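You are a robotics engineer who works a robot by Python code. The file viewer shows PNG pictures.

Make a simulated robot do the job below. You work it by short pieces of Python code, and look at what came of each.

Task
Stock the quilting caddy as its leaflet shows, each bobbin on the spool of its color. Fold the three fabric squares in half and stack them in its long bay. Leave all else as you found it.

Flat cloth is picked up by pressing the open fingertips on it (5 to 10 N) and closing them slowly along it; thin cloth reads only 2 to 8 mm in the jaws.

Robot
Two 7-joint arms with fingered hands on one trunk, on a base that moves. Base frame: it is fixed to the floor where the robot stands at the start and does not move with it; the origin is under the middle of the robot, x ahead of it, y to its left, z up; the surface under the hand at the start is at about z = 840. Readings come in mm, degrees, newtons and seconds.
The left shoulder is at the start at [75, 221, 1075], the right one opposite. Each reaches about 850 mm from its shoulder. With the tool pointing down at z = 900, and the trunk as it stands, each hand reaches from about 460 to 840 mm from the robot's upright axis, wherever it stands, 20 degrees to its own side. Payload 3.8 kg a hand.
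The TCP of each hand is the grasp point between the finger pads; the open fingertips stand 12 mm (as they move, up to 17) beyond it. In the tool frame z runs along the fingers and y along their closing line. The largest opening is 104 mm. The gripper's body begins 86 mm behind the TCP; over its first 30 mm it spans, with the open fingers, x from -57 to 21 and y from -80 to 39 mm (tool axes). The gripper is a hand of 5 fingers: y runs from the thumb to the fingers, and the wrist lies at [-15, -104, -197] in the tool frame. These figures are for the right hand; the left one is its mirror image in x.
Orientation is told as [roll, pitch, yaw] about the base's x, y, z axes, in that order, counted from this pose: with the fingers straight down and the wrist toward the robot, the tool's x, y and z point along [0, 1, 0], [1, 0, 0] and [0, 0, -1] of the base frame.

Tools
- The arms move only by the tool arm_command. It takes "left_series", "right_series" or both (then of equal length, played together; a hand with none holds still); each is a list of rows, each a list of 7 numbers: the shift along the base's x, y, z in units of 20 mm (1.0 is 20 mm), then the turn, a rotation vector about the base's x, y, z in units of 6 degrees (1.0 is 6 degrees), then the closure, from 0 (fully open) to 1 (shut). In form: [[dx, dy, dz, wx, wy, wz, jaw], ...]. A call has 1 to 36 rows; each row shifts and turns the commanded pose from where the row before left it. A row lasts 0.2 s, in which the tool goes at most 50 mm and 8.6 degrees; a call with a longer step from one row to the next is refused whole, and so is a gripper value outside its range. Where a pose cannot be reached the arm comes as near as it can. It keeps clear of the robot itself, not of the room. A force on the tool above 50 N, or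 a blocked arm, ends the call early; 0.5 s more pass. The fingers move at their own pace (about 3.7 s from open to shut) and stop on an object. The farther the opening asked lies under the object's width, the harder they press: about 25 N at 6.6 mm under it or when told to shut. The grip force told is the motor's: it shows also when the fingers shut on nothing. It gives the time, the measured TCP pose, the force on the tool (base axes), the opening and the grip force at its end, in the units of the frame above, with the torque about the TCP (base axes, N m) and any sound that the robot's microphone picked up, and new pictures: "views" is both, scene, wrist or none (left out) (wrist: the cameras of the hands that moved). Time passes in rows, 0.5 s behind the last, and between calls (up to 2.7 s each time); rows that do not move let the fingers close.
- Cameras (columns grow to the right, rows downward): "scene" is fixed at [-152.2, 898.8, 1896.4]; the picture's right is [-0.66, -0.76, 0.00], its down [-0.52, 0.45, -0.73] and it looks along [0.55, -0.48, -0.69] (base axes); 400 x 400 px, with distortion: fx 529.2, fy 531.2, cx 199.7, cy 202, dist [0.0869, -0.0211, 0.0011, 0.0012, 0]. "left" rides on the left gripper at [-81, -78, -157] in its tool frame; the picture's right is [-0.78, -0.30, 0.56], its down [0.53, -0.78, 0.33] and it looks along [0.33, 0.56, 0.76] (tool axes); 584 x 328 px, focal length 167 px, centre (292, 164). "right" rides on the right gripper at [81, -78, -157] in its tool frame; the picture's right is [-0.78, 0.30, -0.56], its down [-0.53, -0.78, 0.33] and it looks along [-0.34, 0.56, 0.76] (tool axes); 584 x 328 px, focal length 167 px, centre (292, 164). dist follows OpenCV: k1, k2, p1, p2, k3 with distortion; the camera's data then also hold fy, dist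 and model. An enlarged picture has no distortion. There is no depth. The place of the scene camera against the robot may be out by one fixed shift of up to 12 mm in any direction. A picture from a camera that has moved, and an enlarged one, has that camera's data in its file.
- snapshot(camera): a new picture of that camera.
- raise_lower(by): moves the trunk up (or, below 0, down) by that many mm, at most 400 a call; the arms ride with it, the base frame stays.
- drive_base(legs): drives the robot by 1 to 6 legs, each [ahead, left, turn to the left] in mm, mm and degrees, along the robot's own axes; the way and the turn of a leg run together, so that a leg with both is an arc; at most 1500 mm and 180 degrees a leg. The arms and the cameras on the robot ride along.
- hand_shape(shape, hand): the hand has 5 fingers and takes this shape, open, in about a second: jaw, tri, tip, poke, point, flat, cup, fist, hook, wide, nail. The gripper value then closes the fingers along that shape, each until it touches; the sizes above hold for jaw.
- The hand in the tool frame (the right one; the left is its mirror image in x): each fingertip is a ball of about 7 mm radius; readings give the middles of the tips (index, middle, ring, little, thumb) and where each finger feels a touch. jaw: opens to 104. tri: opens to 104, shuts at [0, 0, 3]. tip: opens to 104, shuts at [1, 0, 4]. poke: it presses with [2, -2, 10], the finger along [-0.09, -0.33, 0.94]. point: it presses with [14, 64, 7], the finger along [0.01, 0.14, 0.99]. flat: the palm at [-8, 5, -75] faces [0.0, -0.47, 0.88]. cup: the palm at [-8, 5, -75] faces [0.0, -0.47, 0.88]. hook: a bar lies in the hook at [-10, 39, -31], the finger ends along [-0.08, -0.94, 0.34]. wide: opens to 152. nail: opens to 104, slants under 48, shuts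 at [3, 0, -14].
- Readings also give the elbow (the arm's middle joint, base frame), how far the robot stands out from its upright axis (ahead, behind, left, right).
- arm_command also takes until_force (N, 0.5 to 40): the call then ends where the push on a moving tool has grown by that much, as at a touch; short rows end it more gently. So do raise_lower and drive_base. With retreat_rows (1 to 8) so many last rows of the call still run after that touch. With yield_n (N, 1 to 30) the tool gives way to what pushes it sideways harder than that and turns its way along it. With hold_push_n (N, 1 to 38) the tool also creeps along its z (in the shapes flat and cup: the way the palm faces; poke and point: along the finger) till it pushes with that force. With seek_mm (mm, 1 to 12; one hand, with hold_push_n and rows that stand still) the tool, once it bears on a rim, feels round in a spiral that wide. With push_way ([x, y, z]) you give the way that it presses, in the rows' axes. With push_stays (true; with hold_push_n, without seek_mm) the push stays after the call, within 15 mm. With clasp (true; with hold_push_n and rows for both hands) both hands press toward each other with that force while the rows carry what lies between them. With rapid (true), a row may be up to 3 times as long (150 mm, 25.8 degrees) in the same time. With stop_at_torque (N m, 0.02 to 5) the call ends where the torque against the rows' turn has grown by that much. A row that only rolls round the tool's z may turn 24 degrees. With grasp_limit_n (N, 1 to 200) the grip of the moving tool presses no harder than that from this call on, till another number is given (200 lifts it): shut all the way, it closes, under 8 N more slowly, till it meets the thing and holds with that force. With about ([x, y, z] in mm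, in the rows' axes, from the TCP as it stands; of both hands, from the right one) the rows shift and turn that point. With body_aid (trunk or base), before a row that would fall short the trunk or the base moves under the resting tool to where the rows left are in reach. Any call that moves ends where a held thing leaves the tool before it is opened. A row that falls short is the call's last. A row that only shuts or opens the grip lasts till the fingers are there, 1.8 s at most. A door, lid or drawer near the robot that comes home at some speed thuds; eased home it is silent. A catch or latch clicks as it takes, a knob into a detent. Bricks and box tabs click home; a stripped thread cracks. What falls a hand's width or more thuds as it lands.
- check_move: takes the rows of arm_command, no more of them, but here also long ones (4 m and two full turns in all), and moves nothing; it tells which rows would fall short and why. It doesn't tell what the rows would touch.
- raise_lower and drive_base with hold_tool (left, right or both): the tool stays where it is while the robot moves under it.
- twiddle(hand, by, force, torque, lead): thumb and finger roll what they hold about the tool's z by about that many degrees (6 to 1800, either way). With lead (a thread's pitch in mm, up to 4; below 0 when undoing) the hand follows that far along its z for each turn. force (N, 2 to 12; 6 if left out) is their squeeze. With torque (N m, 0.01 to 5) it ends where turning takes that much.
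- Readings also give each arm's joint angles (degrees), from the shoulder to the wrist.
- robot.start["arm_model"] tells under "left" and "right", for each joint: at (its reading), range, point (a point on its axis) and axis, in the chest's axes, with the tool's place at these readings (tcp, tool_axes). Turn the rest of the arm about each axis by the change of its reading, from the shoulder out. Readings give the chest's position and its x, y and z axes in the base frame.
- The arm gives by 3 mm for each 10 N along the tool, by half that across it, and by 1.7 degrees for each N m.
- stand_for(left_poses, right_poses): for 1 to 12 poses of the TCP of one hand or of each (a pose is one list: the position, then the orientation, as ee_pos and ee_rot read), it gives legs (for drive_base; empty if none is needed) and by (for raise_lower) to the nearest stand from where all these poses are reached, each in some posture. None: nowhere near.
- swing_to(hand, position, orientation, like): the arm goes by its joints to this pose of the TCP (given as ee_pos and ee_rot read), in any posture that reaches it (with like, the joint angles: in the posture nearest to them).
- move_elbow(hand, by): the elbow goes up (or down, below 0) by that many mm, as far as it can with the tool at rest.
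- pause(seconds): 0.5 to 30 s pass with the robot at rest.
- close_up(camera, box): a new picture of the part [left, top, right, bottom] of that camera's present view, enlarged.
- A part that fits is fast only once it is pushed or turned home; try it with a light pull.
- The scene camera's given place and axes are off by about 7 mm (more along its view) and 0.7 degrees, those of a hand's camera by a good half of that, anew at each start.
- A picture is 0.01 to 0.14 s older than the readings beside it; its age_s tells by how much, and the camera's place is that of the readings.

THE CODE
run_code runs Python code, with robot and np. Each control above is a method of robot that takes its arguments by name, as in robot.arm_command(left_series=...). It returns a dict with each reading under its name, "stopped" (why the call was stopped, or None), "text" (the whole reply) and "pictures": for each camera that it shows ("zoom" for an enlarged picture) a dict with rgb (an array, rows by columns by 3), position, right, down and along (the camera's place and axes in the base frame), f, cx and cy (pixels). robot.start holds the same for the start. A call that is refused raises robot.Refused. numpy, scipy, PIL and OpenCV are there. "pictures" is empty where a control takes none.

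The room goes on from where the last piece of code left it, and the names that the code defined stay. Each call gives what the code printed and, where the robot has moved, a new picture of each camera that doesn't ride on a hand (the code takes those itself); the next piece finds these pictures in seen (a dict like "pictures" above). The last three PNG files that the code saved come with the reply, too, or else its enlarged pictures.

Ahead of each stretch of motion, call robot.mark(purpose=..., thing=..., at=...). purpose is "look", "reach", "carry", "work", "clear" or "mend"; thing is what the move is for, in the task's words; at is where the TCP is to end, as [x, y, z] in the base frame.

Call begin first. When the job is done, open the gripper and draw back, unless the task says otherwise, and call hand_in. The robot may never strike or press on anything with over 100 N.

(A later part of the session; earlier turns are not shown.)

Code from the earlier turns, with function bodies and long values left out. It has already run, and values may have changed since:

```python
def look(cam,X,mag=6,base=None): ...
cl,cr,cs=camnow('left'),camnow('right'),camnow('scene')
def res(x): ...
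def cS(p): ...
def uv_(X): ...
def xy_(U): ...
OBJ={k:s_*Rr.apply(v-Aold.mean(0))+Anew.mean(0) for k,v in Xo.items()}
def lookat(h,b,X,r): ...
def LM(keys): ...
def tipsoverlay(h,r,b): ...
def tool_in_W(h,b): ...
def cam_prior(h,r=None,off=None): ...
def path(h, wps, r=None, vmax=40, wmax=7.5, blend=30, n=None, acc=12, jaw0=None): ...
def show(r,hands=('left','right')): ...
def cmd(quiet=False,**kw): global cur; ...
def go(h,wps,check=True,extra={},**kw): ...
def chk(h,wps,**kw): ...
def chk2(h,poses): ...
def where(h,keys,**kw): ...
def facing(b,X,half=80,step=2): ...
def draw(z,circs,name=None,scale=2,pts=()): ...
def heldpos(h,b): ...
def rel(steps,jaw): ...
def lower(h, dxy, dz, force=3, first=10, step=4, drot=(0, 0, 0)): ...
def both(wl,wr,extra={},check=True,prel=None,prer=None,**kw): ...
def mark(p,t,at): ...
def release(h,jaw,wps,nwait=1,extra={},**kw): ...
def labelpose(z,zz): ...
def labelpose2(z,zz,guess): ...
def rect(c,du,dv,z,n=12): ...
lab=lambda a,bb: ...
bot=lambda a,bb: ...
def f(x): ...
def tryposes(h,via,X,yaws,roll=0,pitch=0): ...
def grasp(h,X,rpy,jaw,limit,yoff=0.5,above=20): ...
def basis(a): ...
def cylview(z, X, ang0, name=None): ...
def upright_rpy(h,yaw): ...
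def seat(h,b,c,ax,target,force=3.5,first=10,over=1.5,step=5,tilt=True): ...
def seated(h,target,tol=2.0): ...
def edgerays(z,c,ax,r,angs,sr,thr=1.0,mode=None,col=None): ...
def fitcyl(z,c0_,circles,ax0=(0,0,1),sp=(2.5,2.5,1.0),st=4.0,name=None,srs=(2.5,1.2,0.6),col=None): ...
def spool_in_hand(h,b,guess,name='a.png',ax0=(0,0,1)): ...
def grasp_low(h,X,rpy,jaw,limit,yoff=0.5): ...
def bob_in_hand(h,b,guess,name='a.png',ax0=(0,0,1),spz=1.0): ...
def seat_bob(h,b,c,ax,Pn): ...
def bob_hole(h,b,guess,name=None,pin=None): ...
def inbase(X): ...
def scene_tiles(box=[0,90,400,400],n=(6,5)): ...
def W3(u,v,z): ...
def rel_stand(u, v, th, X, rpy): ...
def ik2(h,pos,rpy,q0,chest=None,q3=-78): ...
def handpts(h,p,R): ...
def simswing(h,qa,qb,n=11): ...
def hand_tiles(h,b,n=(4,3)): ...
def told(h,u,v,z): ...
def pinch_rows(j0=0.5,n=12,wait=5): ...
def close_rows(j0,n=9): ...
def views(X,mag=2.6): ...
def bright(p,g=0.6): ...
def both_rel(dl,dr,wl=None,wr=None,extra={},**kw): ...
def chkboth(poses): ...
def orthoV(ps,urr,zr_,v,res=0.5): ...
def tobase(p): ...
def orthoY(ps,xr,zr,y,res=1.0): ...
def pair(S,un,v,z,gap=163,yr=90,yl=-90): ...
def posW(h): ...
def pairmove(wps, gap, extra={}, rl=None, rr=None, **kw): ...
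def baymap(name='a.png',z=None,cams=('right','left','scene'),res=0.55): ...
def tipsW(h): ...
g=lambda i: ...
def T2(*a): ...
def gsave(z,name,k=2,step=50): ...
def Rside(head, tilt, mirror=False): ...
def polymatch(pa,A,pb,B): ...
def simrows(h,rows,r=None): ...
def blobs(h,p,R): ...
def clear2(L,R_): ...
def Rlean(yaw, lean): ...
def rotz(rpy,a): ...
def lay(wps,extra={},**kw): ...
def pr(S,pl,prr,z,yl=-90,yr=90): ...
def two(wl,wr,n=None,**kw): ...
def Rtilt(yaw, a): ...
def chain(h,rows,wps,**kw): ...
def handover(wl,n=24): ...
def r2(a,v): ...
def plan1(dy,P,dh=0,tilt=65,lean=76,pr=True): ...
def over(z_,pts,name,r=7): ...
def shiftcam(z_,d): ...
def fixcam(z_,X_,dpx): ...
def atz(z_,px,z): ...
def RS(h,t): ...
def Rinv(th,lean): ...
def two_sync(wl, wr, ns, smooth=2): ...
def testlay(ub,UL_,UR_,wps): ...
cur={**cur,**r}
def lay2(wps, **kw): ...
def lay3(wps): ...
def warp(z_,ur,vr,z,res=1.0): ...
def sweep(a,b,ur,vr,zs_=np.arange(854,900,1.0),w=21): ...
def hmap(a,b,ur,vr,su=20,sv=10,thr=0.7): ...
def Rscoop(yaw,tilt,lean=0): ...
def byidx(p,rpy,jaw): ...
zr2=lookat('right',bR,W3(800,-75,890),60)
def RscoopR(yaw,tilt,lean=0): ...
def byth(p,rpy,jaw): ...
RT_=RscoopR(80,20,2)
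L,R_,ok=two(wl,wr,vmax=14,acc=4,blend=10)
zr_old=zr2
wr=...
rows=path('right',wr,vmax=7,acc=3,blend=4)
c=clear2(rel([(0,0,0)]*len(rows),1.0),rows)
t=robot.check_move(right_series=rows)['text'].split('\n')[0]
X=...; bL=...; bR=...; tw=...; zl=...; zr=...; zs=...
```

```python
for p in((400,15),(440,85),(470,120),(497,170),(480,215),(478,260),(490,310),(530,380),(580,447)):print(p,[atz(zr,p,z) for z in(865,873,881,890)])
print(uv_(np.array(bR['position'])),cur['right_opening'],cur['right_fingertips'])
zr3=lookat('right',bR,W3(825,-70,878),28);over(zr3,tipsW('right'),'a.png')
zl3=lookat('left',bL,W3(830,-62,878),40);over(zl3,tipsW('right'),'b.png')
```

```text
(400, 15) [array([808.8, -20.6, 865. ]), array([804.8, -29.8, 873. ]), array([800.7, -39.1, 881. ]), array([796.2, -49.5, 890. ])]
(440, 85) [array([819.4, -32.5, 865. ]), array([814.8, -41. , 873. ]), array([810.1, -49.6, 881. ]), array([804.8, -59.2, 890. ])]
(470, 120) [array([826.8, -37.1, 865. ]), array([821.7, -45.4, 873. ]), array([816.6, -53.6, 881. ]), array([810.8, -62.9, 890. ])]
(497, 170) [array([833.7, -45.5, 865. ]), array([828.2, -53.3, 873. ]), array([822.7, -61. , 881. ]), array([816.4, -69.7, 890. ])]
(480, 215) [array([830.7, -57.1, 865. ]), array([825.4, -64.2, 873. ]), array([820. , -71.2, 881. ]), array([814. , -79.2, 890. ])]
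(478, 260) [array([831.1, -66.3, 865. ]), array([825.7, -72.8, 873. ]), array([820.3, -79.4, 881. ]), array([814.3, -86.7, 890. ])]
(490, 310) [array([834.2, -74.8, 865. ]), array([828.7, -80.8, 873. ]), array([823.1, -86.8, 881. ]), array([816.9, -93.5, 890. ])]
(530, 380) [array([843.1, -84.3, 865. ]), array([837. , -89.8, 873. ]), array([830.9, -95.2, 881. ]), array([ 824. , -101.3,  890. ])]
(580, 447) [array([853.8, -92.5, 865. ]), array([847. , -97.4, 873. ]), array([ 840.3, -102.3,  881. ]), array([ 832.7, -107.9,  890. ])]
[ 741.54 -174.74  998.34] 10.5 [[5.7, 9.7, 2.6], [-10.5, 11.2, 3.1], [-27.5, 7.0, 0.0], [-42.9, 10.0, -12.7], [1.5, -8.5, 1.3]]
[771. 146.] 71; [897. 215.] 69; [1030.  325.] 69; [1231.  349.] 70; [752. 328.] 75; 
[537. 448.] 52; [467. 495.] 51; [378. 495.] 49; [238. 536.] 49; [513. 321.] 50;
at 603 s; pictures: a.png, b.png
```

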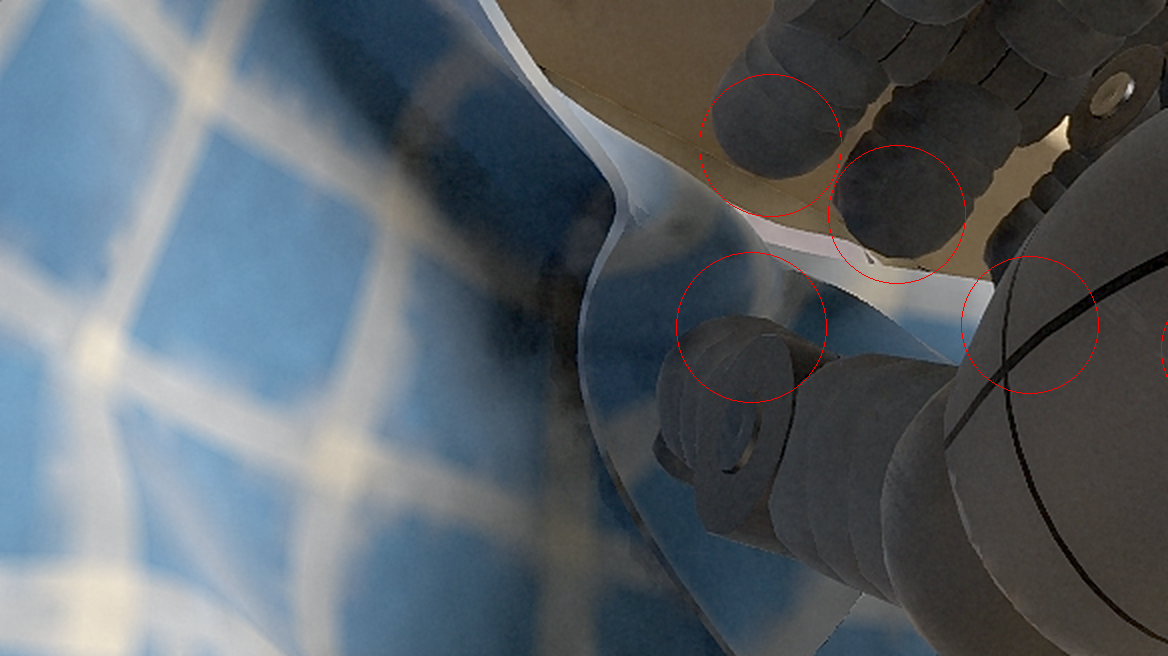

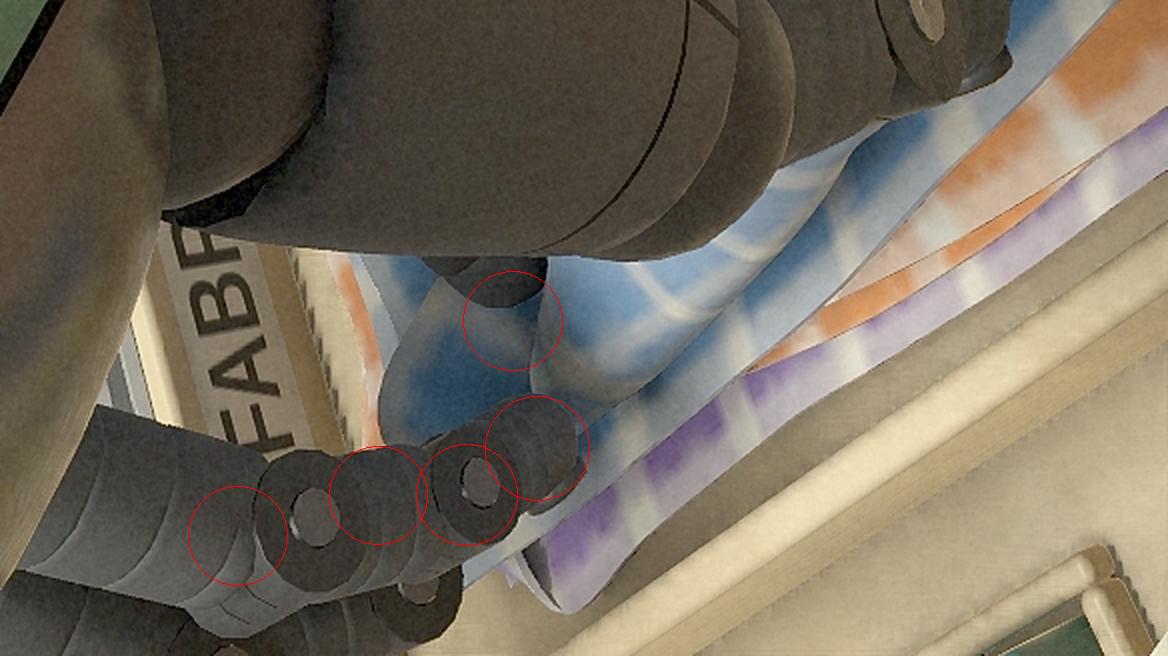

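```python
RT2=RscoopR(72,31,2)
wr=[byth((838,-78,893),RscoopR(80,24,2),0.72),byth((816,-93,894),RT2,0.72),byth((812,-89,874),RT2,0.72),byth((815,-82,871.5),RT2,0.72),byth((834,-59,871.5),RT2,0.72)]
rows=path('right',wr,vmax=8,acc=3,blend=3);rows=[x[:6]+[0.72] for x in rows]
c=clear2(rel([(0,0,0)]*len(rows),1.0),rows);t=robot.check_move(right_series=rows)['text'].split('\n');print(len(rows),min(x[0] for x in c),t[0])
if t[0].startswith('every') and min(x[0] for x in c)>10:
    mark('mend','blue fabric square',wr[-1][0])
    r=cmd(right_series=rows)
    tw=tipsW('right');print(tw)
    bR=cam_prior('right');bL=cam_prior('left')
    X=W3(840,-62,880)
    zr=lookat('right',bR,X,40);zl=lookat('left',bL,X,50);zs=cS(look('scene',X,6,cS(cs)))
    gsave(zr,'a.png');gsave(zl,'b.png');gsave(zs,'c.png')
```

```text
17 12 every row is in reach
t 606.5 stopped None {}
  right [818.7, 190.7, 886.4] [-2.2, -31.1, 89.6] F [0.0, -0.3, -0.1] open 27.9 grip 0.0 elbow [550.0, -181.1, 971.0] q [70.7, 41.4, -51.1, 73.4, 120.3, -57.1, -66.4]
  * right joints allow a turn about the tool's z of: [30.0, -60.0]
[[840.35 -19.9  893.11]
 [856.58 -25.54 893.78]
 [871.64 -32.53 898.11]
 [884.24 -41.18 909.15]
 [834.8  -59.11 871.86]]
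at 607 s; pictures: scene, a.png, b.png, c.png
```

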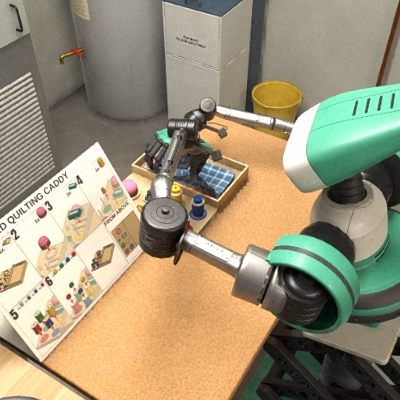

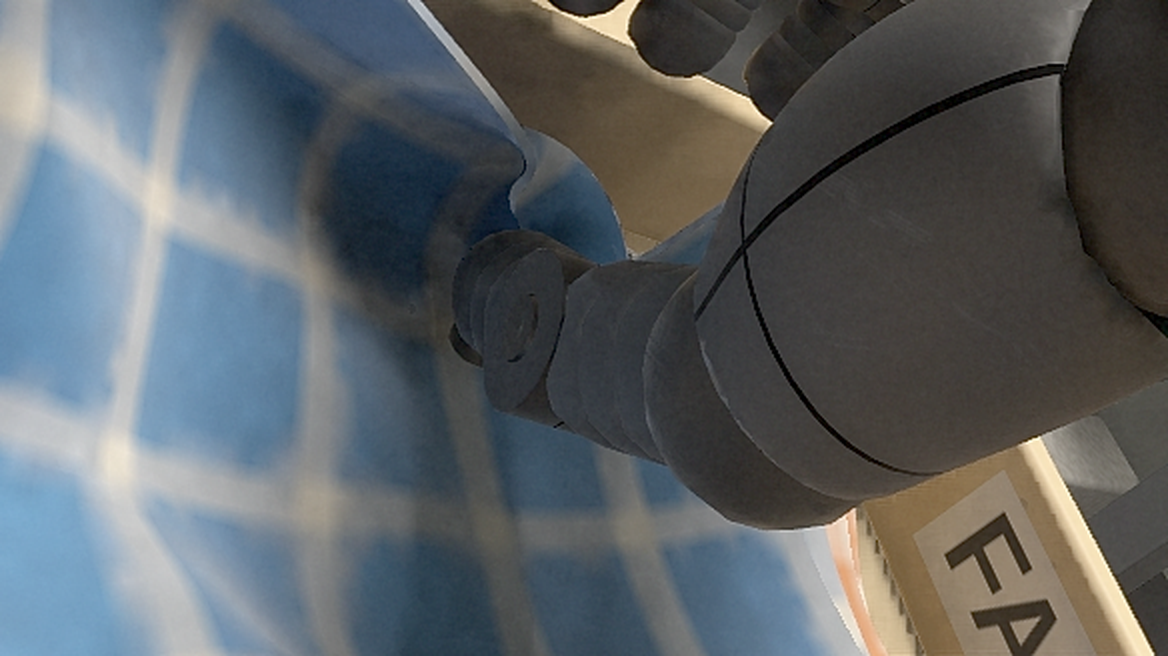

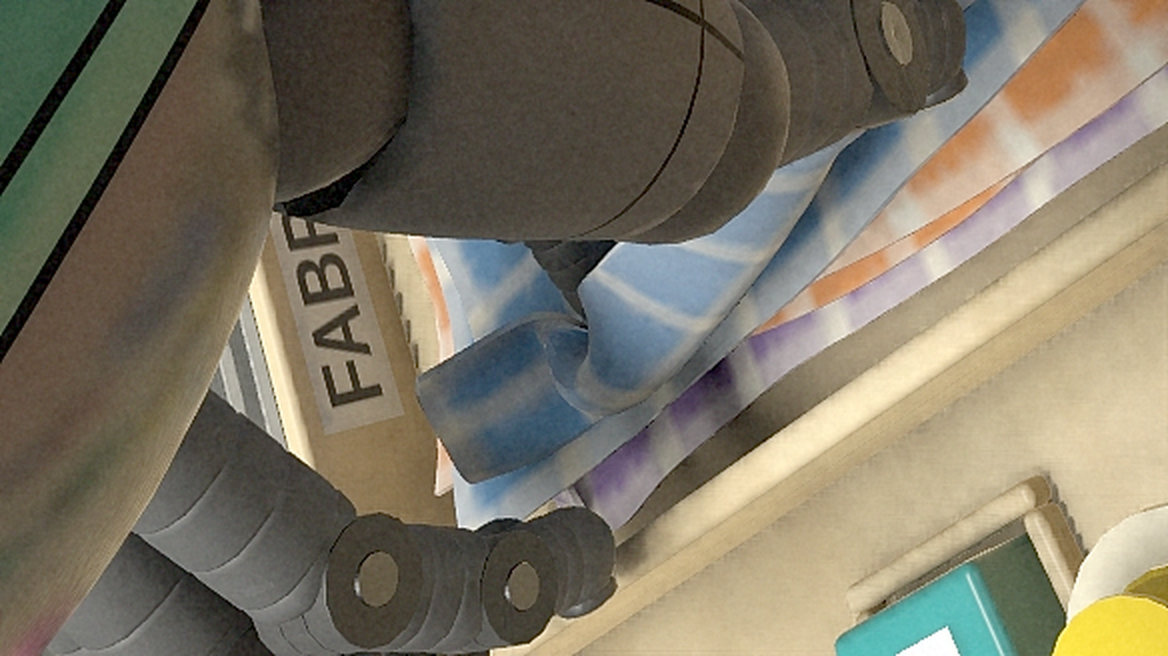

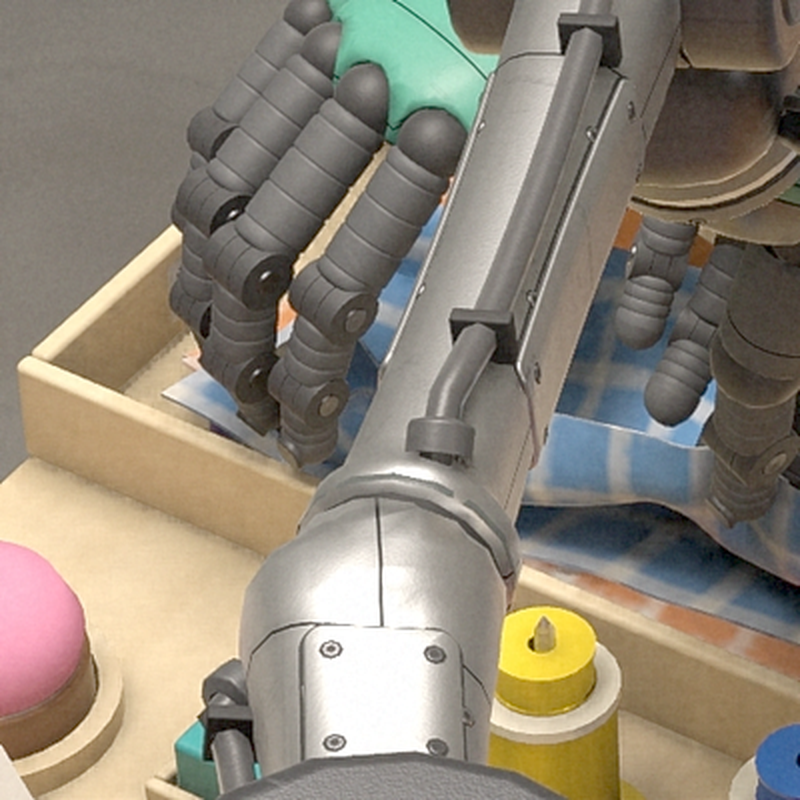

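```python
for p in((417,377),(470,483),(535,315),(585,325),(600,415)):print(p,[atz(zl,p,z) for z in(868,876,884,892)])
T2((zl,417,377),(zs,300,322));T2((zl,417,377),(zs,345,335))
print({k:uv_(OBJ[k]).round(1) for k in('ring','frame','peg')})
print('R rays',[atz(zr,p,z) for p,z in(((520,130),888),((600,180),878),((640,260),870),((720,205),872),((558,426),864))])
```

```text
(417, 377) [array([901.9, -75.7, 868. ]), array([890.4, -72.3, 876. ]), array([878.8, -68.9, 884. ]), array([867.3, -65.4, 892. ])]
(470, 483) [array([895.9, -52.4, 868. ]), array([884.6, -49.9, 876. ]), array([873.3, -47.4, 884. ]), array([862. , -44.9, 892. ])]
(535, 315) [array([862.2, -69.5, 868. ]), array([852.2, -66.3, 876. ]), array([842.3, -63.1, 884. ]), array([832.3, -59.9, 892. ])]
(585, 325) [array([850.2, -61.9, 868. ]), array([840.7, -59. , 876. ]), array([831.2, -56.1, 884. ]), array([821.8, -53.2, 892. ])]
(600, 415) [array([854.6, -47.4, 868. ]), array([845. , -45.1, 876. ]), array([835.3, -42.8, 884. ]), array([825.7, -40.5, 892. ])]
[874.65 -67.08 885.44] ([1.3899615153368954, 1.3899615153367852],)
[855.83 -60.69 896.46] ([3.34242060753082, 3.3424206075307685],)
{'ring': array([876.2,  64.1, 853.6]), 'frame': array([804.7,  34.3, 853.6]), 'peg': array([804.6, 108.1, 853.6])}
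R rays [array([823.9, -50.7, 888. ]), array([849.2, -41.7, 878. ]), array([863.2, -44.5, 870. ]), array([884.1, -30.1, 872. ]), array([845.4, -68.9, 864. ])]
at 607 s; pictures: none, as the robot has not moved
```

```python
wr=[byth((843,-53,875),RscoopR(76,30,2),0.72),byth((861,-52,877),RscoopR(82,28,2),0.72)]
rows=path('right',wr,vmax=6,acc=3,blend=3)
t=robot.check_move(right_series=rows)['text'].split('\n');print(len(rows),t[0])
if t[0].startswith('every'):
    mark('mend','blue fabric square',wr[-1][0])
    r=cmd(right_series=rows)
    tw=tipsW('right');print(tw)
    bR=cam_prior('right');bL=cam_prior('left')
    X=W3(860,-55,882)
    zr=lookat('right',bR,X,40);zl=lookat('left',bL,X,50);zs=cS(look('scene',X,6,cS(cs)))
    gsave(zr,'a.png');gsave(zl,'b.png');gsave(zs,'c.png')
```

```text
7 every row is in reach
t 608.5 stopped None {}
  right [838.5, 204.9, 890.0] [-2.3, -28.3, 99.4] F [0.1, -0.3, 0.1] open 27.9 grip 0.0 elbow [578.1, -117.1, 994.0] q [80.1, 29.2, -52.5, 51.2, 120.1, -72.8, -76.6]
  * right joints allow a turn about the tool's z of: [80.0, -20.0]
[[859.58 -11.64 895.64]
 [876.54 -14.42 896.37]
 [892.58 -18.54 900.83]
 [906.52 -24.39 912.11]
 [860.67 -52.21 876.34]]
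at 609 s; pictures: scene, a.png, b.png, c.png
```

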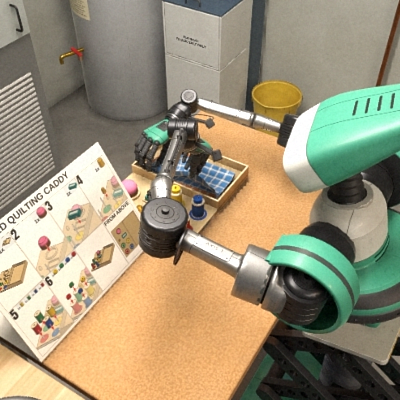

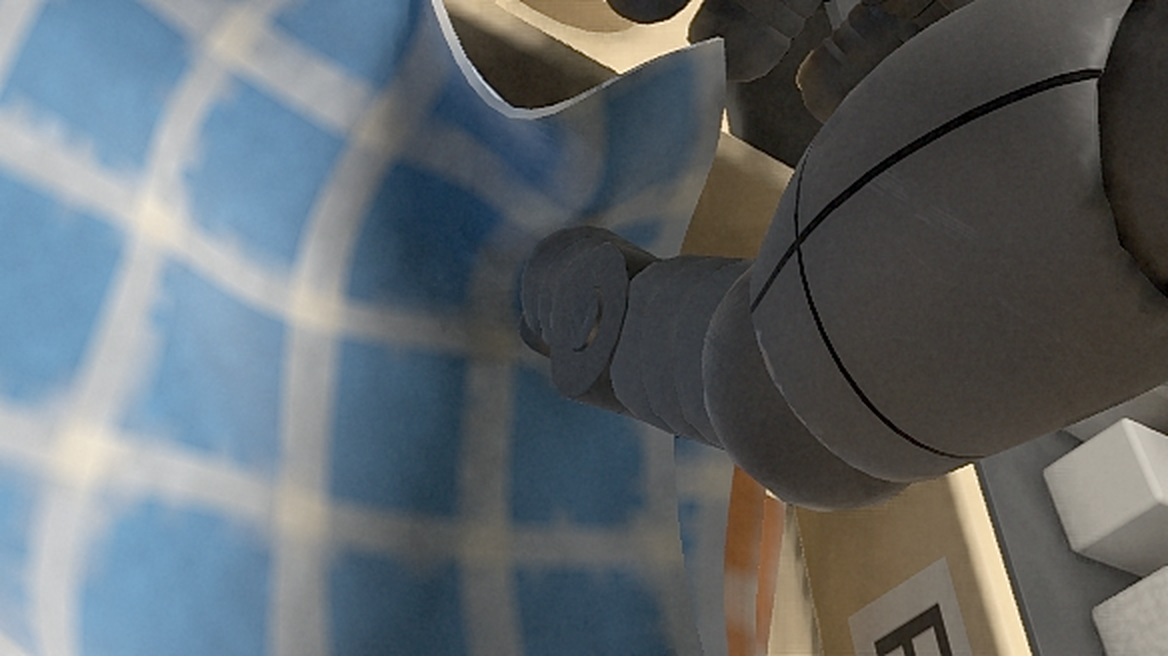

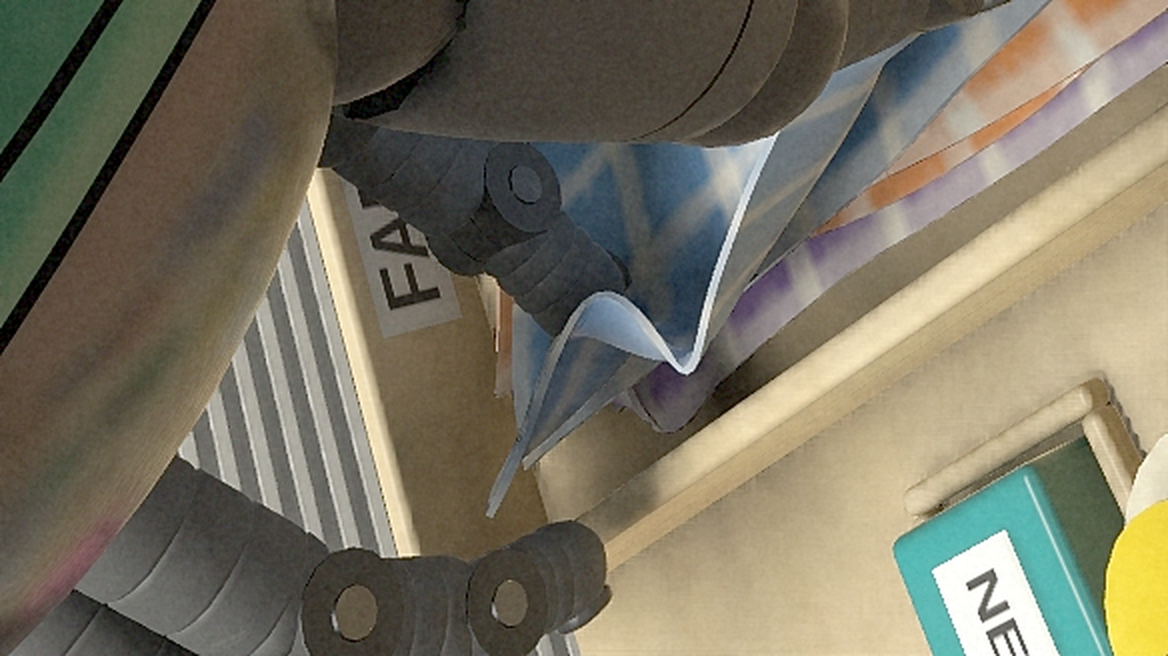

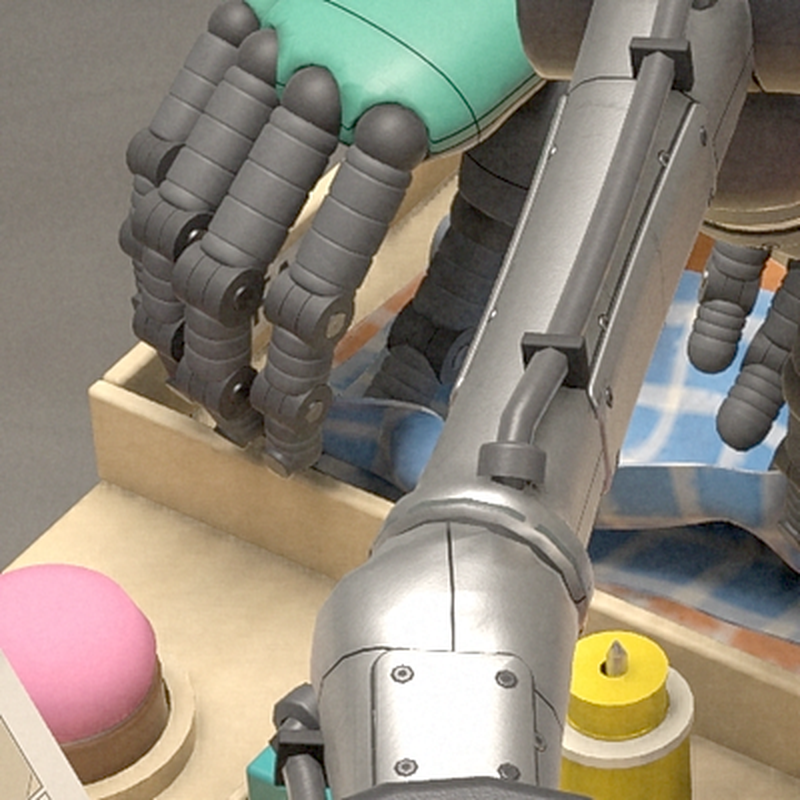

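```python
print('corner');T2((zr,722,40),(zl,491,515))
print('edge');polymatch(zr,[(670,55),(610,82),(530,113),(470,70)],zl,[(491,515),(520,440),(550,360),(575,310),(610,295),(650,330),(685,370),(705,320),(740,220),(775,135)])
print('side',[atz(zr,p,z) for p,z in(((722,120),885),((690,230),872),((678,500),866),((700,650),866))])
print('bottom side',[atz(zr,p,z) for p,z in(((735,480),866),((725,640),864))])
print(posW('right'),posW('left'))
zr4=lookat('right',bR,W3(830,-110,875),90);gsave(zr4,'a.png')
zl4=lookat('left',bL,W3(690,-90,875),80);gsave(zl4,'b.png')
```

```text
corner
[864.19 -28.72 903.16] ([0.4428309779973556, 0.44283097799714716],)
edge
(670, 55) [519. 443.] [855.3 -35.6 901.3] 0.0
(610, 82) [545. 373.] [847.4 -42.6 898.4] 0.1
(530, 113) [585. 306.] [839.  -48.6 893.6] 0.0
(470, 70) [627. 310.] [832.1 -44.4 891.8] 0.0
side [array([882.6, -18.3, 885. ]), array([886.6, -27.5, 872. ]), array([883.7, -67.2, 866. ]), array([884.3, -85.3, 866. ])]
bottom side [array([894.7, -60.9, 866. ]), array([890.8, -81.7, 864. ])]
[862.44 -34.06 889.09] [726.07 -55.25 915.01]
at 609 s; pictures: a.png, b.png
```

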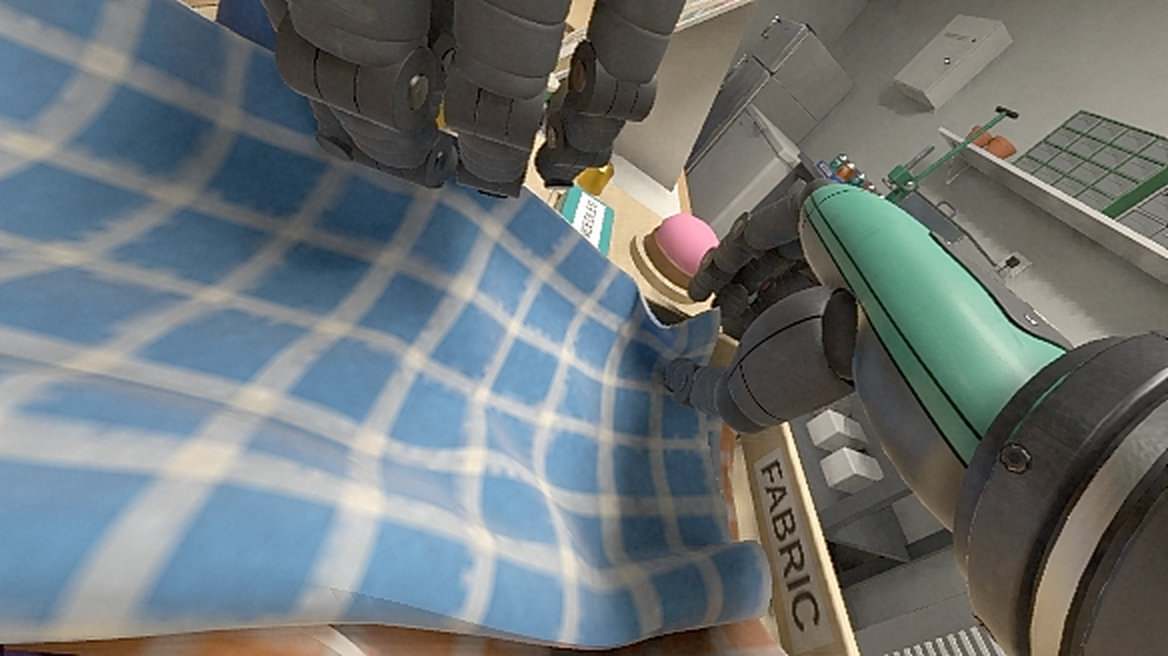

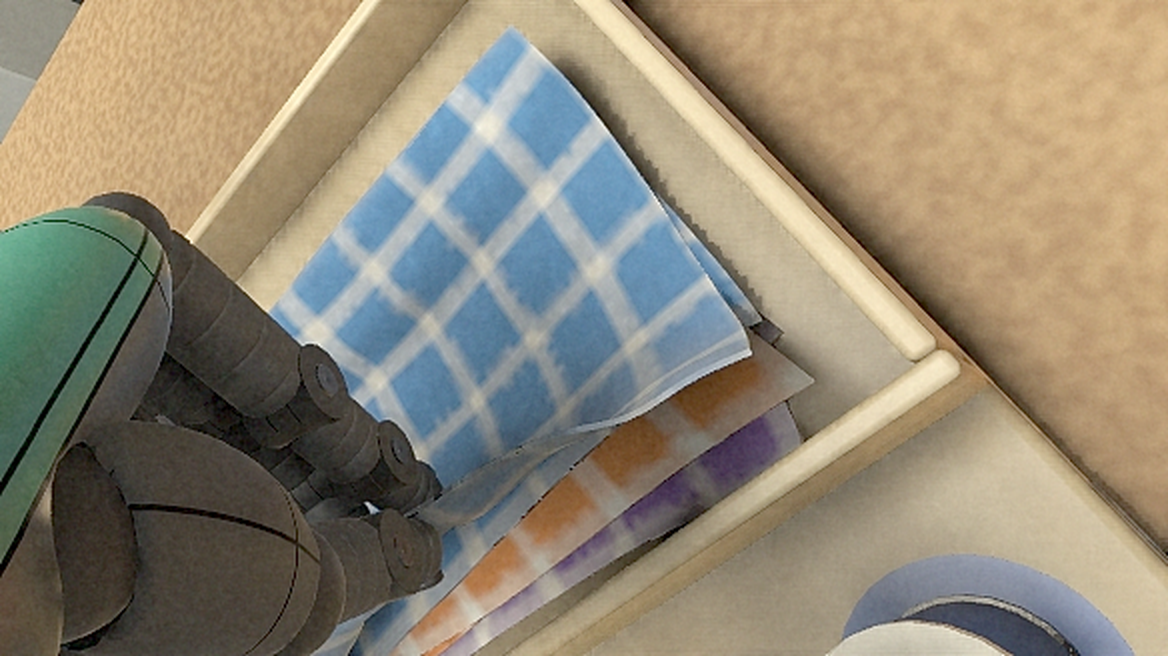

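```python
mark('mend','blue fabric square',W3(860,-39,892))
s_=xy_([-2,-5,3.5])/3
r=cmd(right_series=rel([s_]*3+[(0,0,0)]*3,1.0),grasp_limit_n=10)
print(cur['right_fingertips'])
bR=cam_prior('right');bL=cam_prior('left')
X=W3(860,-45,888)
zr=lookat('right',bR,X,40);zl=lookat('left',bL,X,50)
gsave(zr,'a.png');gsave(zl,'b.png')
```

```text
t 610.2 stopped None {}
  right [837.9, 199.9, 894.0] [-2.3, -28.2, 99.3] F [0.2, -0.2, 0.1] open 0.0 grip 8.8 elbow [576.7, -121.9, 995.0] q [80.0, 30.1, -52.2, 52.1, 120.1, -73.1, -76.0]
  * left_mean force: [0.35, 0.81, 0.21]
  * right_mean force: [0.09, -0.27, -0.02]
  * right joints allow a turn about the tool's z of: [90.0, -20.0]
[[7.4, 4.4, 5.1], [-10.7, 3.4, 6.2], [-28.4, 0.9, 0.8], [-42.5, 2.2, -12.4], [-1.0, -8.9, 4.8]]
at 611 s; pictures: scene, a.png, b.png
```

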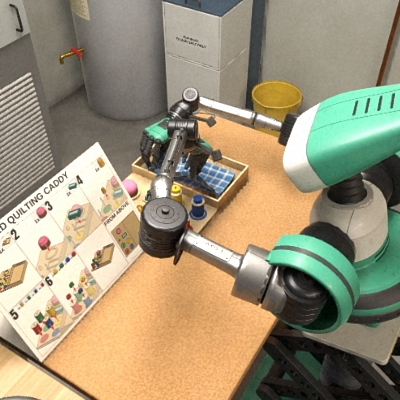

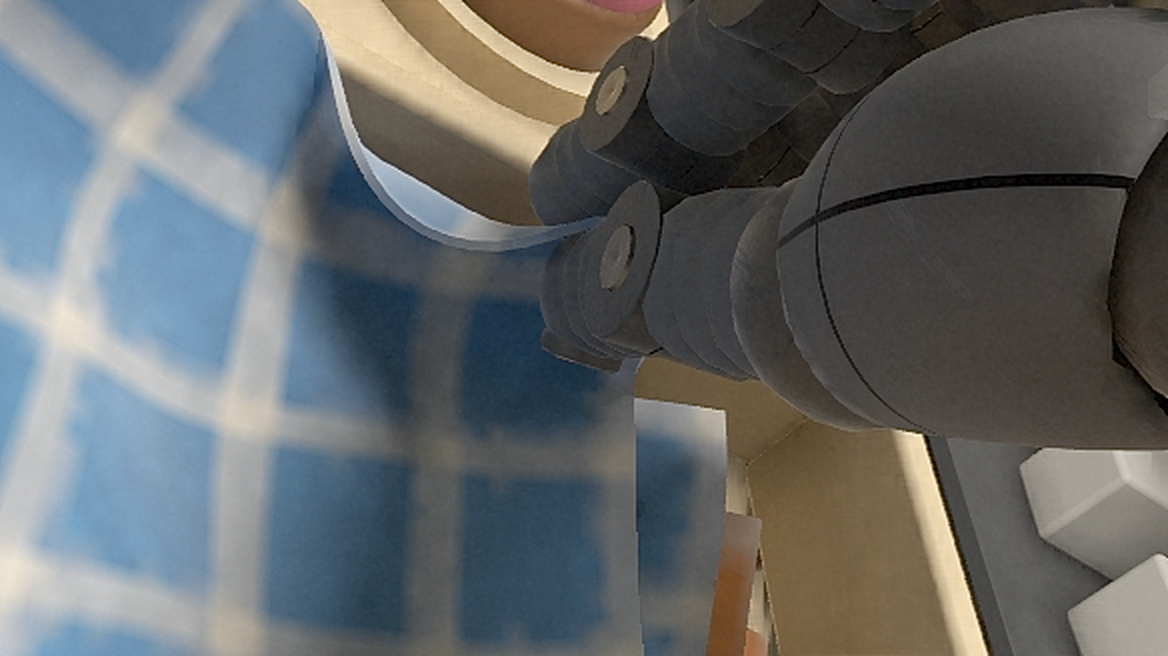

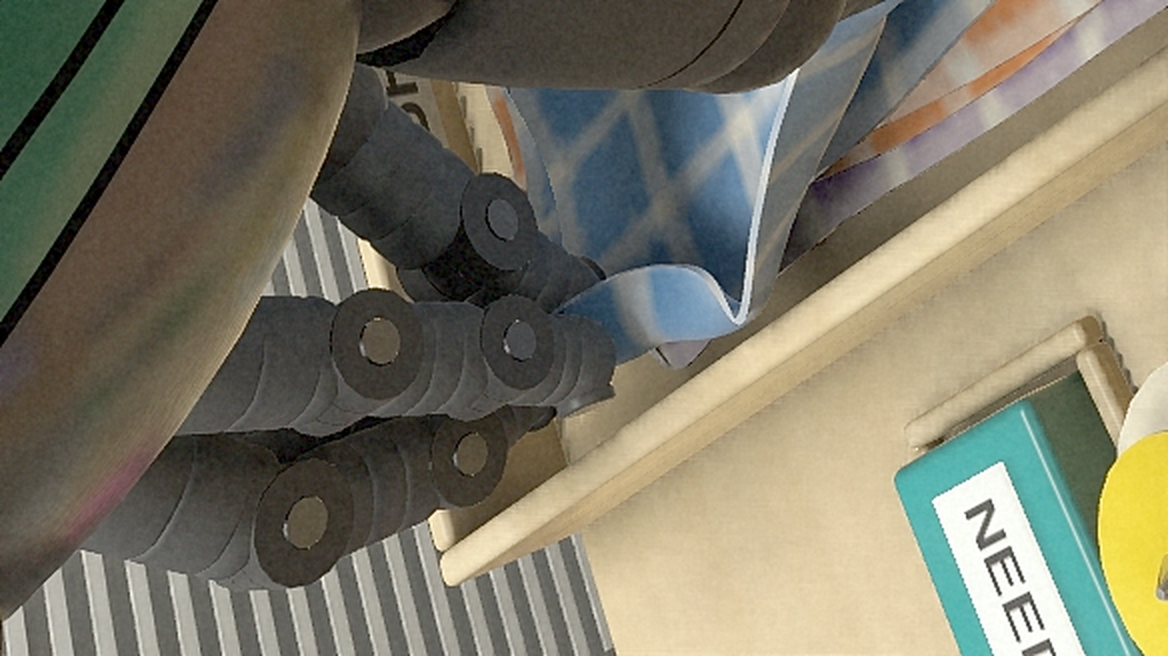

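```python
mark('mend','blue fabric square',W3(874,-56,915))
r=go('right',[(told('right',872,-56,915),RscoopR(90,12,6),1.0)],vmax=8,acc=3,extra=dict(grasp_limit_n=18))
print(cur['left_ft_force'],cur['right_fingertips'])
bR=cam_prior('right');bL=cam_prior('left')
zr=lookat('right',bR,W3(790,-70,895),100);zl=lookat('left',bL,W3(700,-60,900),50);zs=cS(look('scene',W3(760,-70,890),4.5,cS(cs)))
gsave(zr,'a.png');gsave(zl,'b.png');gsave(zs,'c.png')
```

```text
t 612.4 stopped None {}
  right [853.8, 186.4, 915.7] [-6.0, -11.7, 107.2] F [-0.3, -0.4, 0.3] open 0.0 grip 17.7 elbow [592.0, -85.1, 1045.1] q [92.4, 23.9, -59.1, 41.6, 109.8, -83.3, -78.5]
  * right joints allow a turn about the tool's z of: [120.0, -10.0]
[0.5, 0.8, 0.3] [[3.2, 5.6, 4.6], [-11.9, 2.9, 5.4], [-28.2, 0.3, 0.1], [-42.5, 2.2, -12.4], [-1.9, -5.0, 4.0]]
at 612 s; pictures: scene, a.png, b.png, c.png
```

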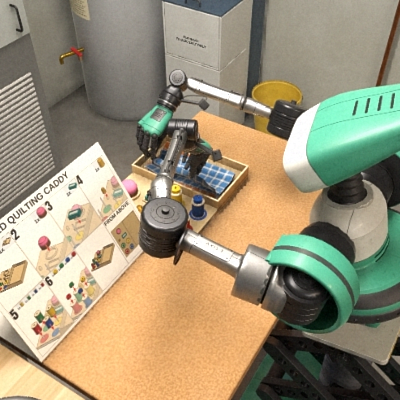

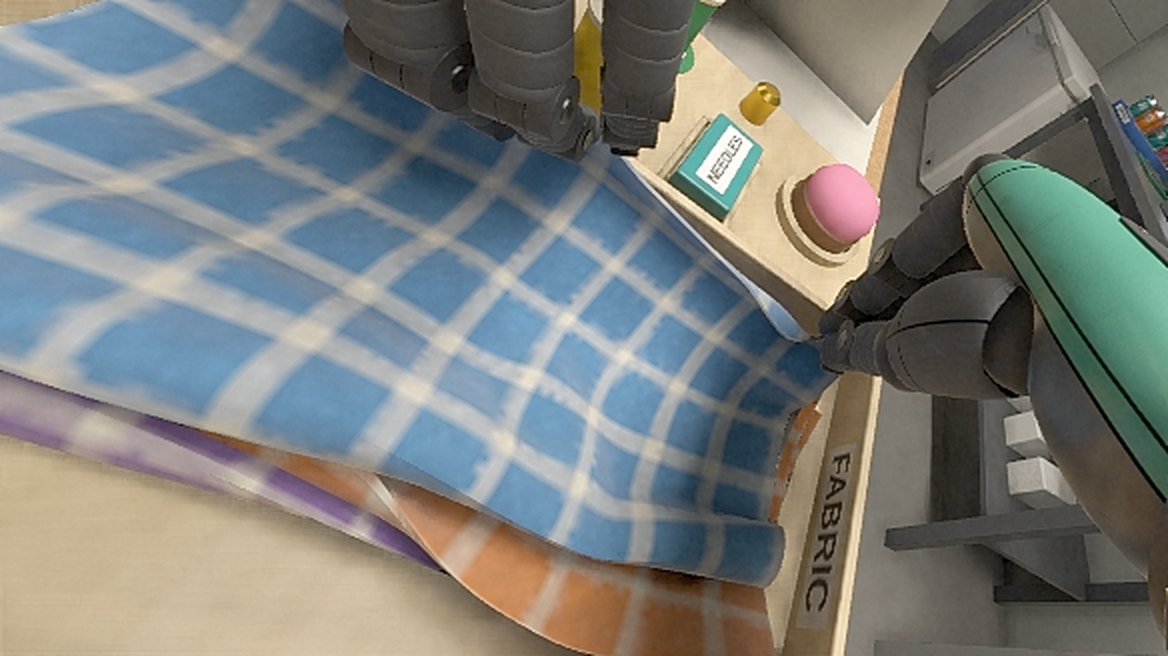

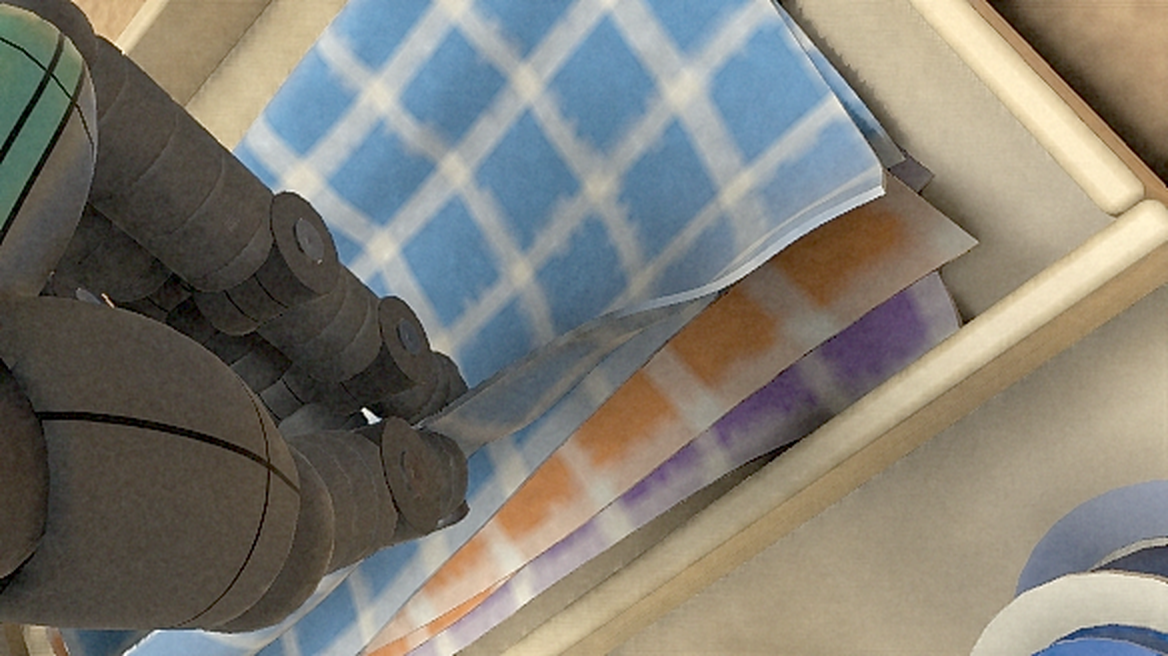

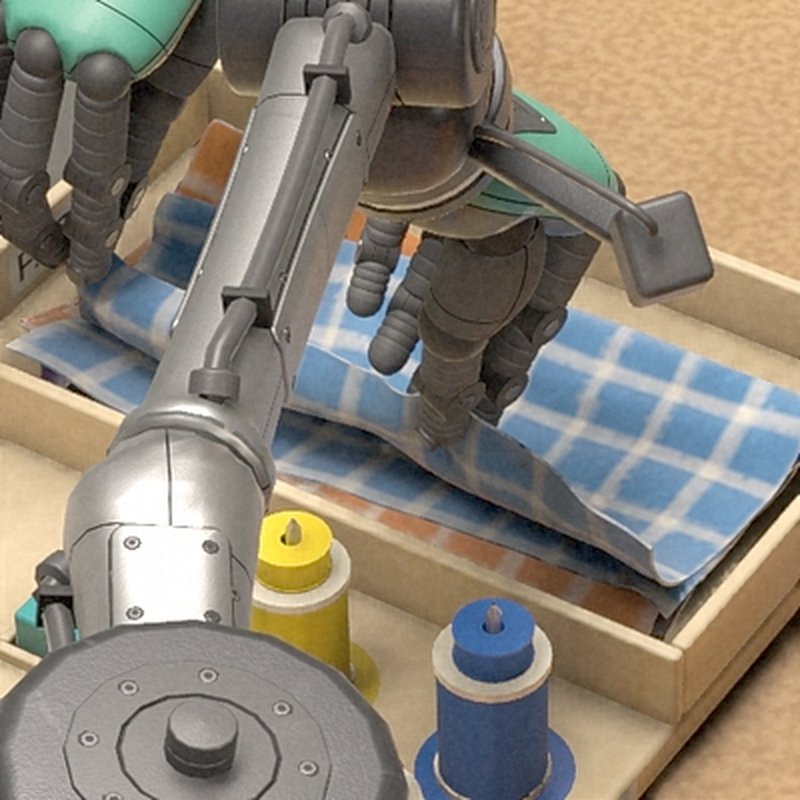

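```python
mark('mend','blue fabric square',W3(692,-57,912))
rows=rel([(0,0,0)]*2,1.0)
rows=chain('left',rows,[(told('left',692,-57,912),Rscoop(-91,8,6),1.0)],vmax=5,acc=2)
r=cmd(left_series=rows,grasp_limit_n=2,until_force=6)
print(cur['right_ft_force'],cur['right_grip_force'],cur['left_fingertips'],posW('left'))
bR=cam_prior('right');bL=cam_prior('left')
zr=lookat('right',bR,W3(790,-70,895),100);zl=lookat('left',bL,W3(680,-60,900),45);zs=cS(look('scene',W3(700,-70,895),6,cS(cs)))
gsave(zr,'a.png');gsave(zl,'b.png');gsave(zs,'c.png')
```

```text
t 614.7 stopped stopped in row 9 (left hand): the force on the tool changed by as much as was asked; the commanded pose now lies on the row's line, as far along as the tool got {}
  left [694.3, 146.4, 916.0] [8.6, 8.1, -75.4] F [2.2, 1.3, 0.0] open 0.0 grip 2.5 elbow [447.9, 467.0, 1125.0] q [111.9, 12.2, -93.5, 83.3, 103.0, -59.8, -25.1]
  * left joints allow a turn about the tool's z of: [70.0, -150.0]
  * stopped in row 9 (left hand): the force on the tool changed by as much as was asked; the commanded pose now lies on the row's line, as far along as the tool got
[-2.0, -0.6, 0.0] 18.2 [[-7.5, 3.6, 5.4], [11.8, 3.3, 5.1], [27.5, -0.5, 0.0], [42.7, 1.7, -11.9], [0.9, -9.0, 4.0]] [710.59 -55.84 913.31]
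at 615 s; pictures: scene, a.png, b.png, c.png
```

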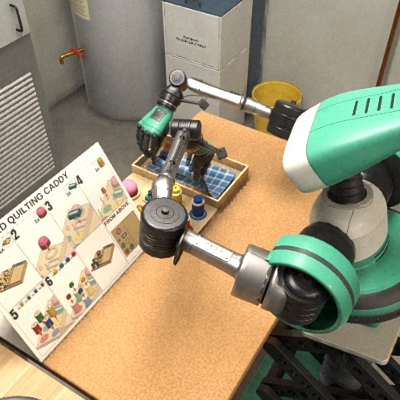

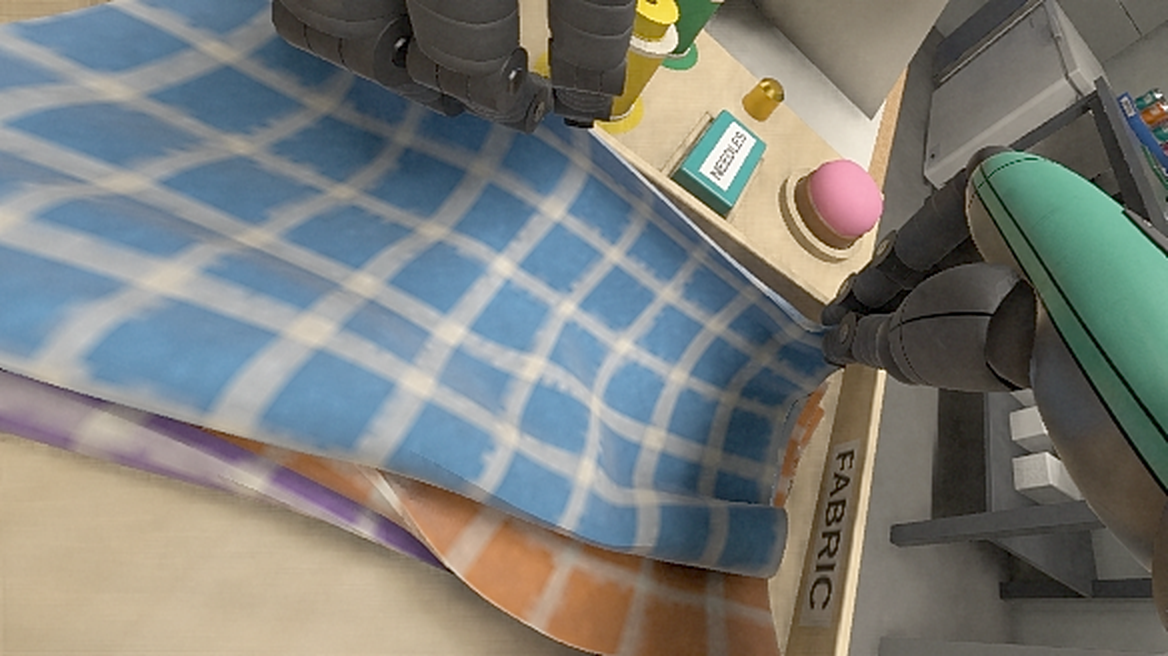

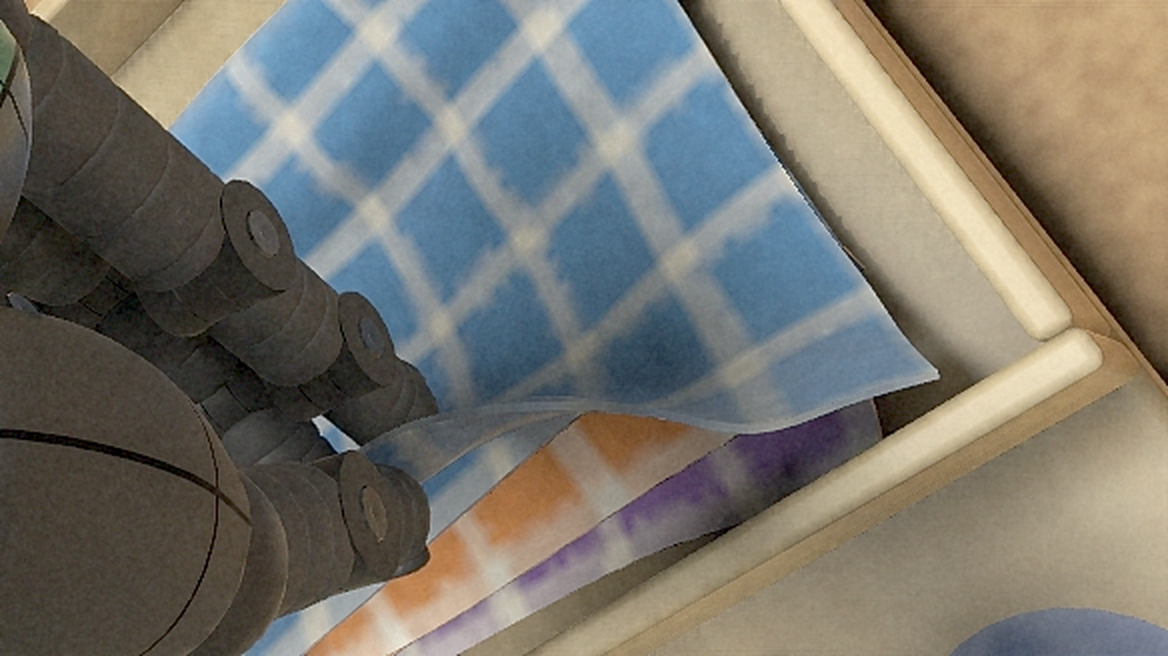

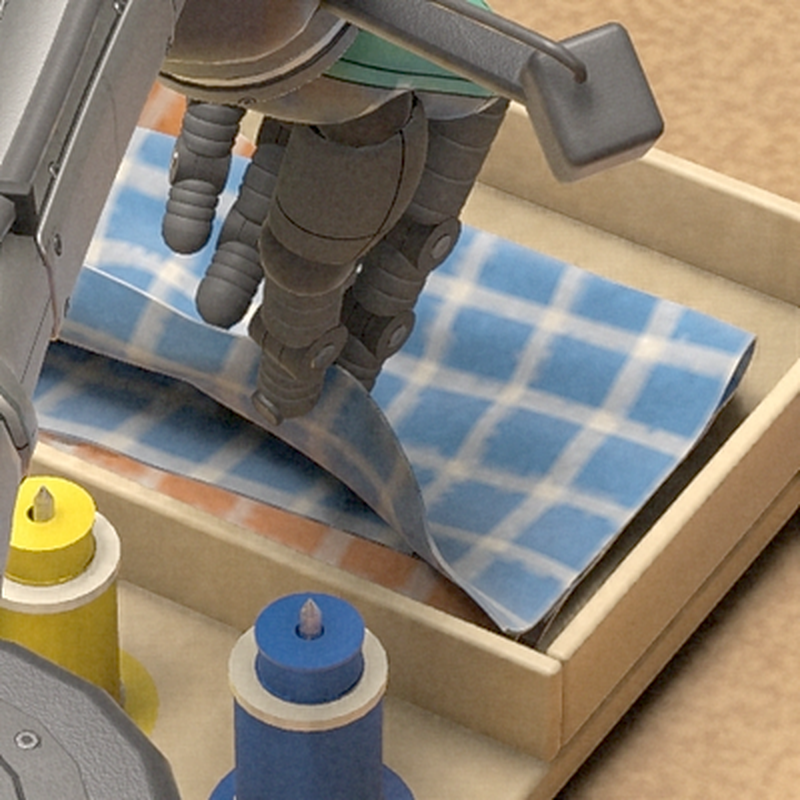

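```python
rows=rel([(0,0,0)]*3,1.0)
rows=chain('left',rows,[(told('left',685,-57,911),Rscoop(-90,8,3),1.0)],vmax=3.5,acc=2)
r=cmd(left_series=rows,grasp_limit_n=1,until_force=4.5)
print(cur['right_ft_force'],cur['right_grip_force'],cur['left_fingertips'],posW('left'))
bR=cam_prior('right');bL=cam_prior('left')
zr=lookat('right',bR,W3(790,-70,895),100);zl=lookat('left',bL,W3(680,-60,900),45);zs=cS(look('scene',W3(700,-70,895),6,cS(cs)))
gsave(zr,'a.png');gsave(zl,'b.png');gsave(zs,'c.png')
```

```text
t 617.4 stopped stopped in row 11 (left hand): the force on the tool changed by as much as was asked; the commanded pose now lies on the row's line, as far along as the tool got {}
  left [682.4, 142.3, 914.6] [4.9, 8.1, -73.9] F [3.7, 1.4, 0.4] open 0.0 grip 1.1 elbow [448.1, 466.9, 1122.2] q [111.2, 12.3, -92.9, 83.6, 104.3, -61.2, -22.2]
  * left joints allow a turn about the tool's z of: [70.0, -150.0]
  * stopped in row 11 (left hand): the force on the tool changed by as much as was asked; the commanded pose now lies on the row's line, as far along as the tool got
[-3.6, -0.8, 0.5] 18.4 [[-6.7, 3.2, 3.6], [11.0, 3.6, 5.5], [28.3, 0.3, -0.2], [42.7, 1.7, -11.9], [3.4, -9.0, 4.1]] [698.01 -56.45 911.91]
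at 617 s; pictures: scene, a.png, b.png, c.png
```

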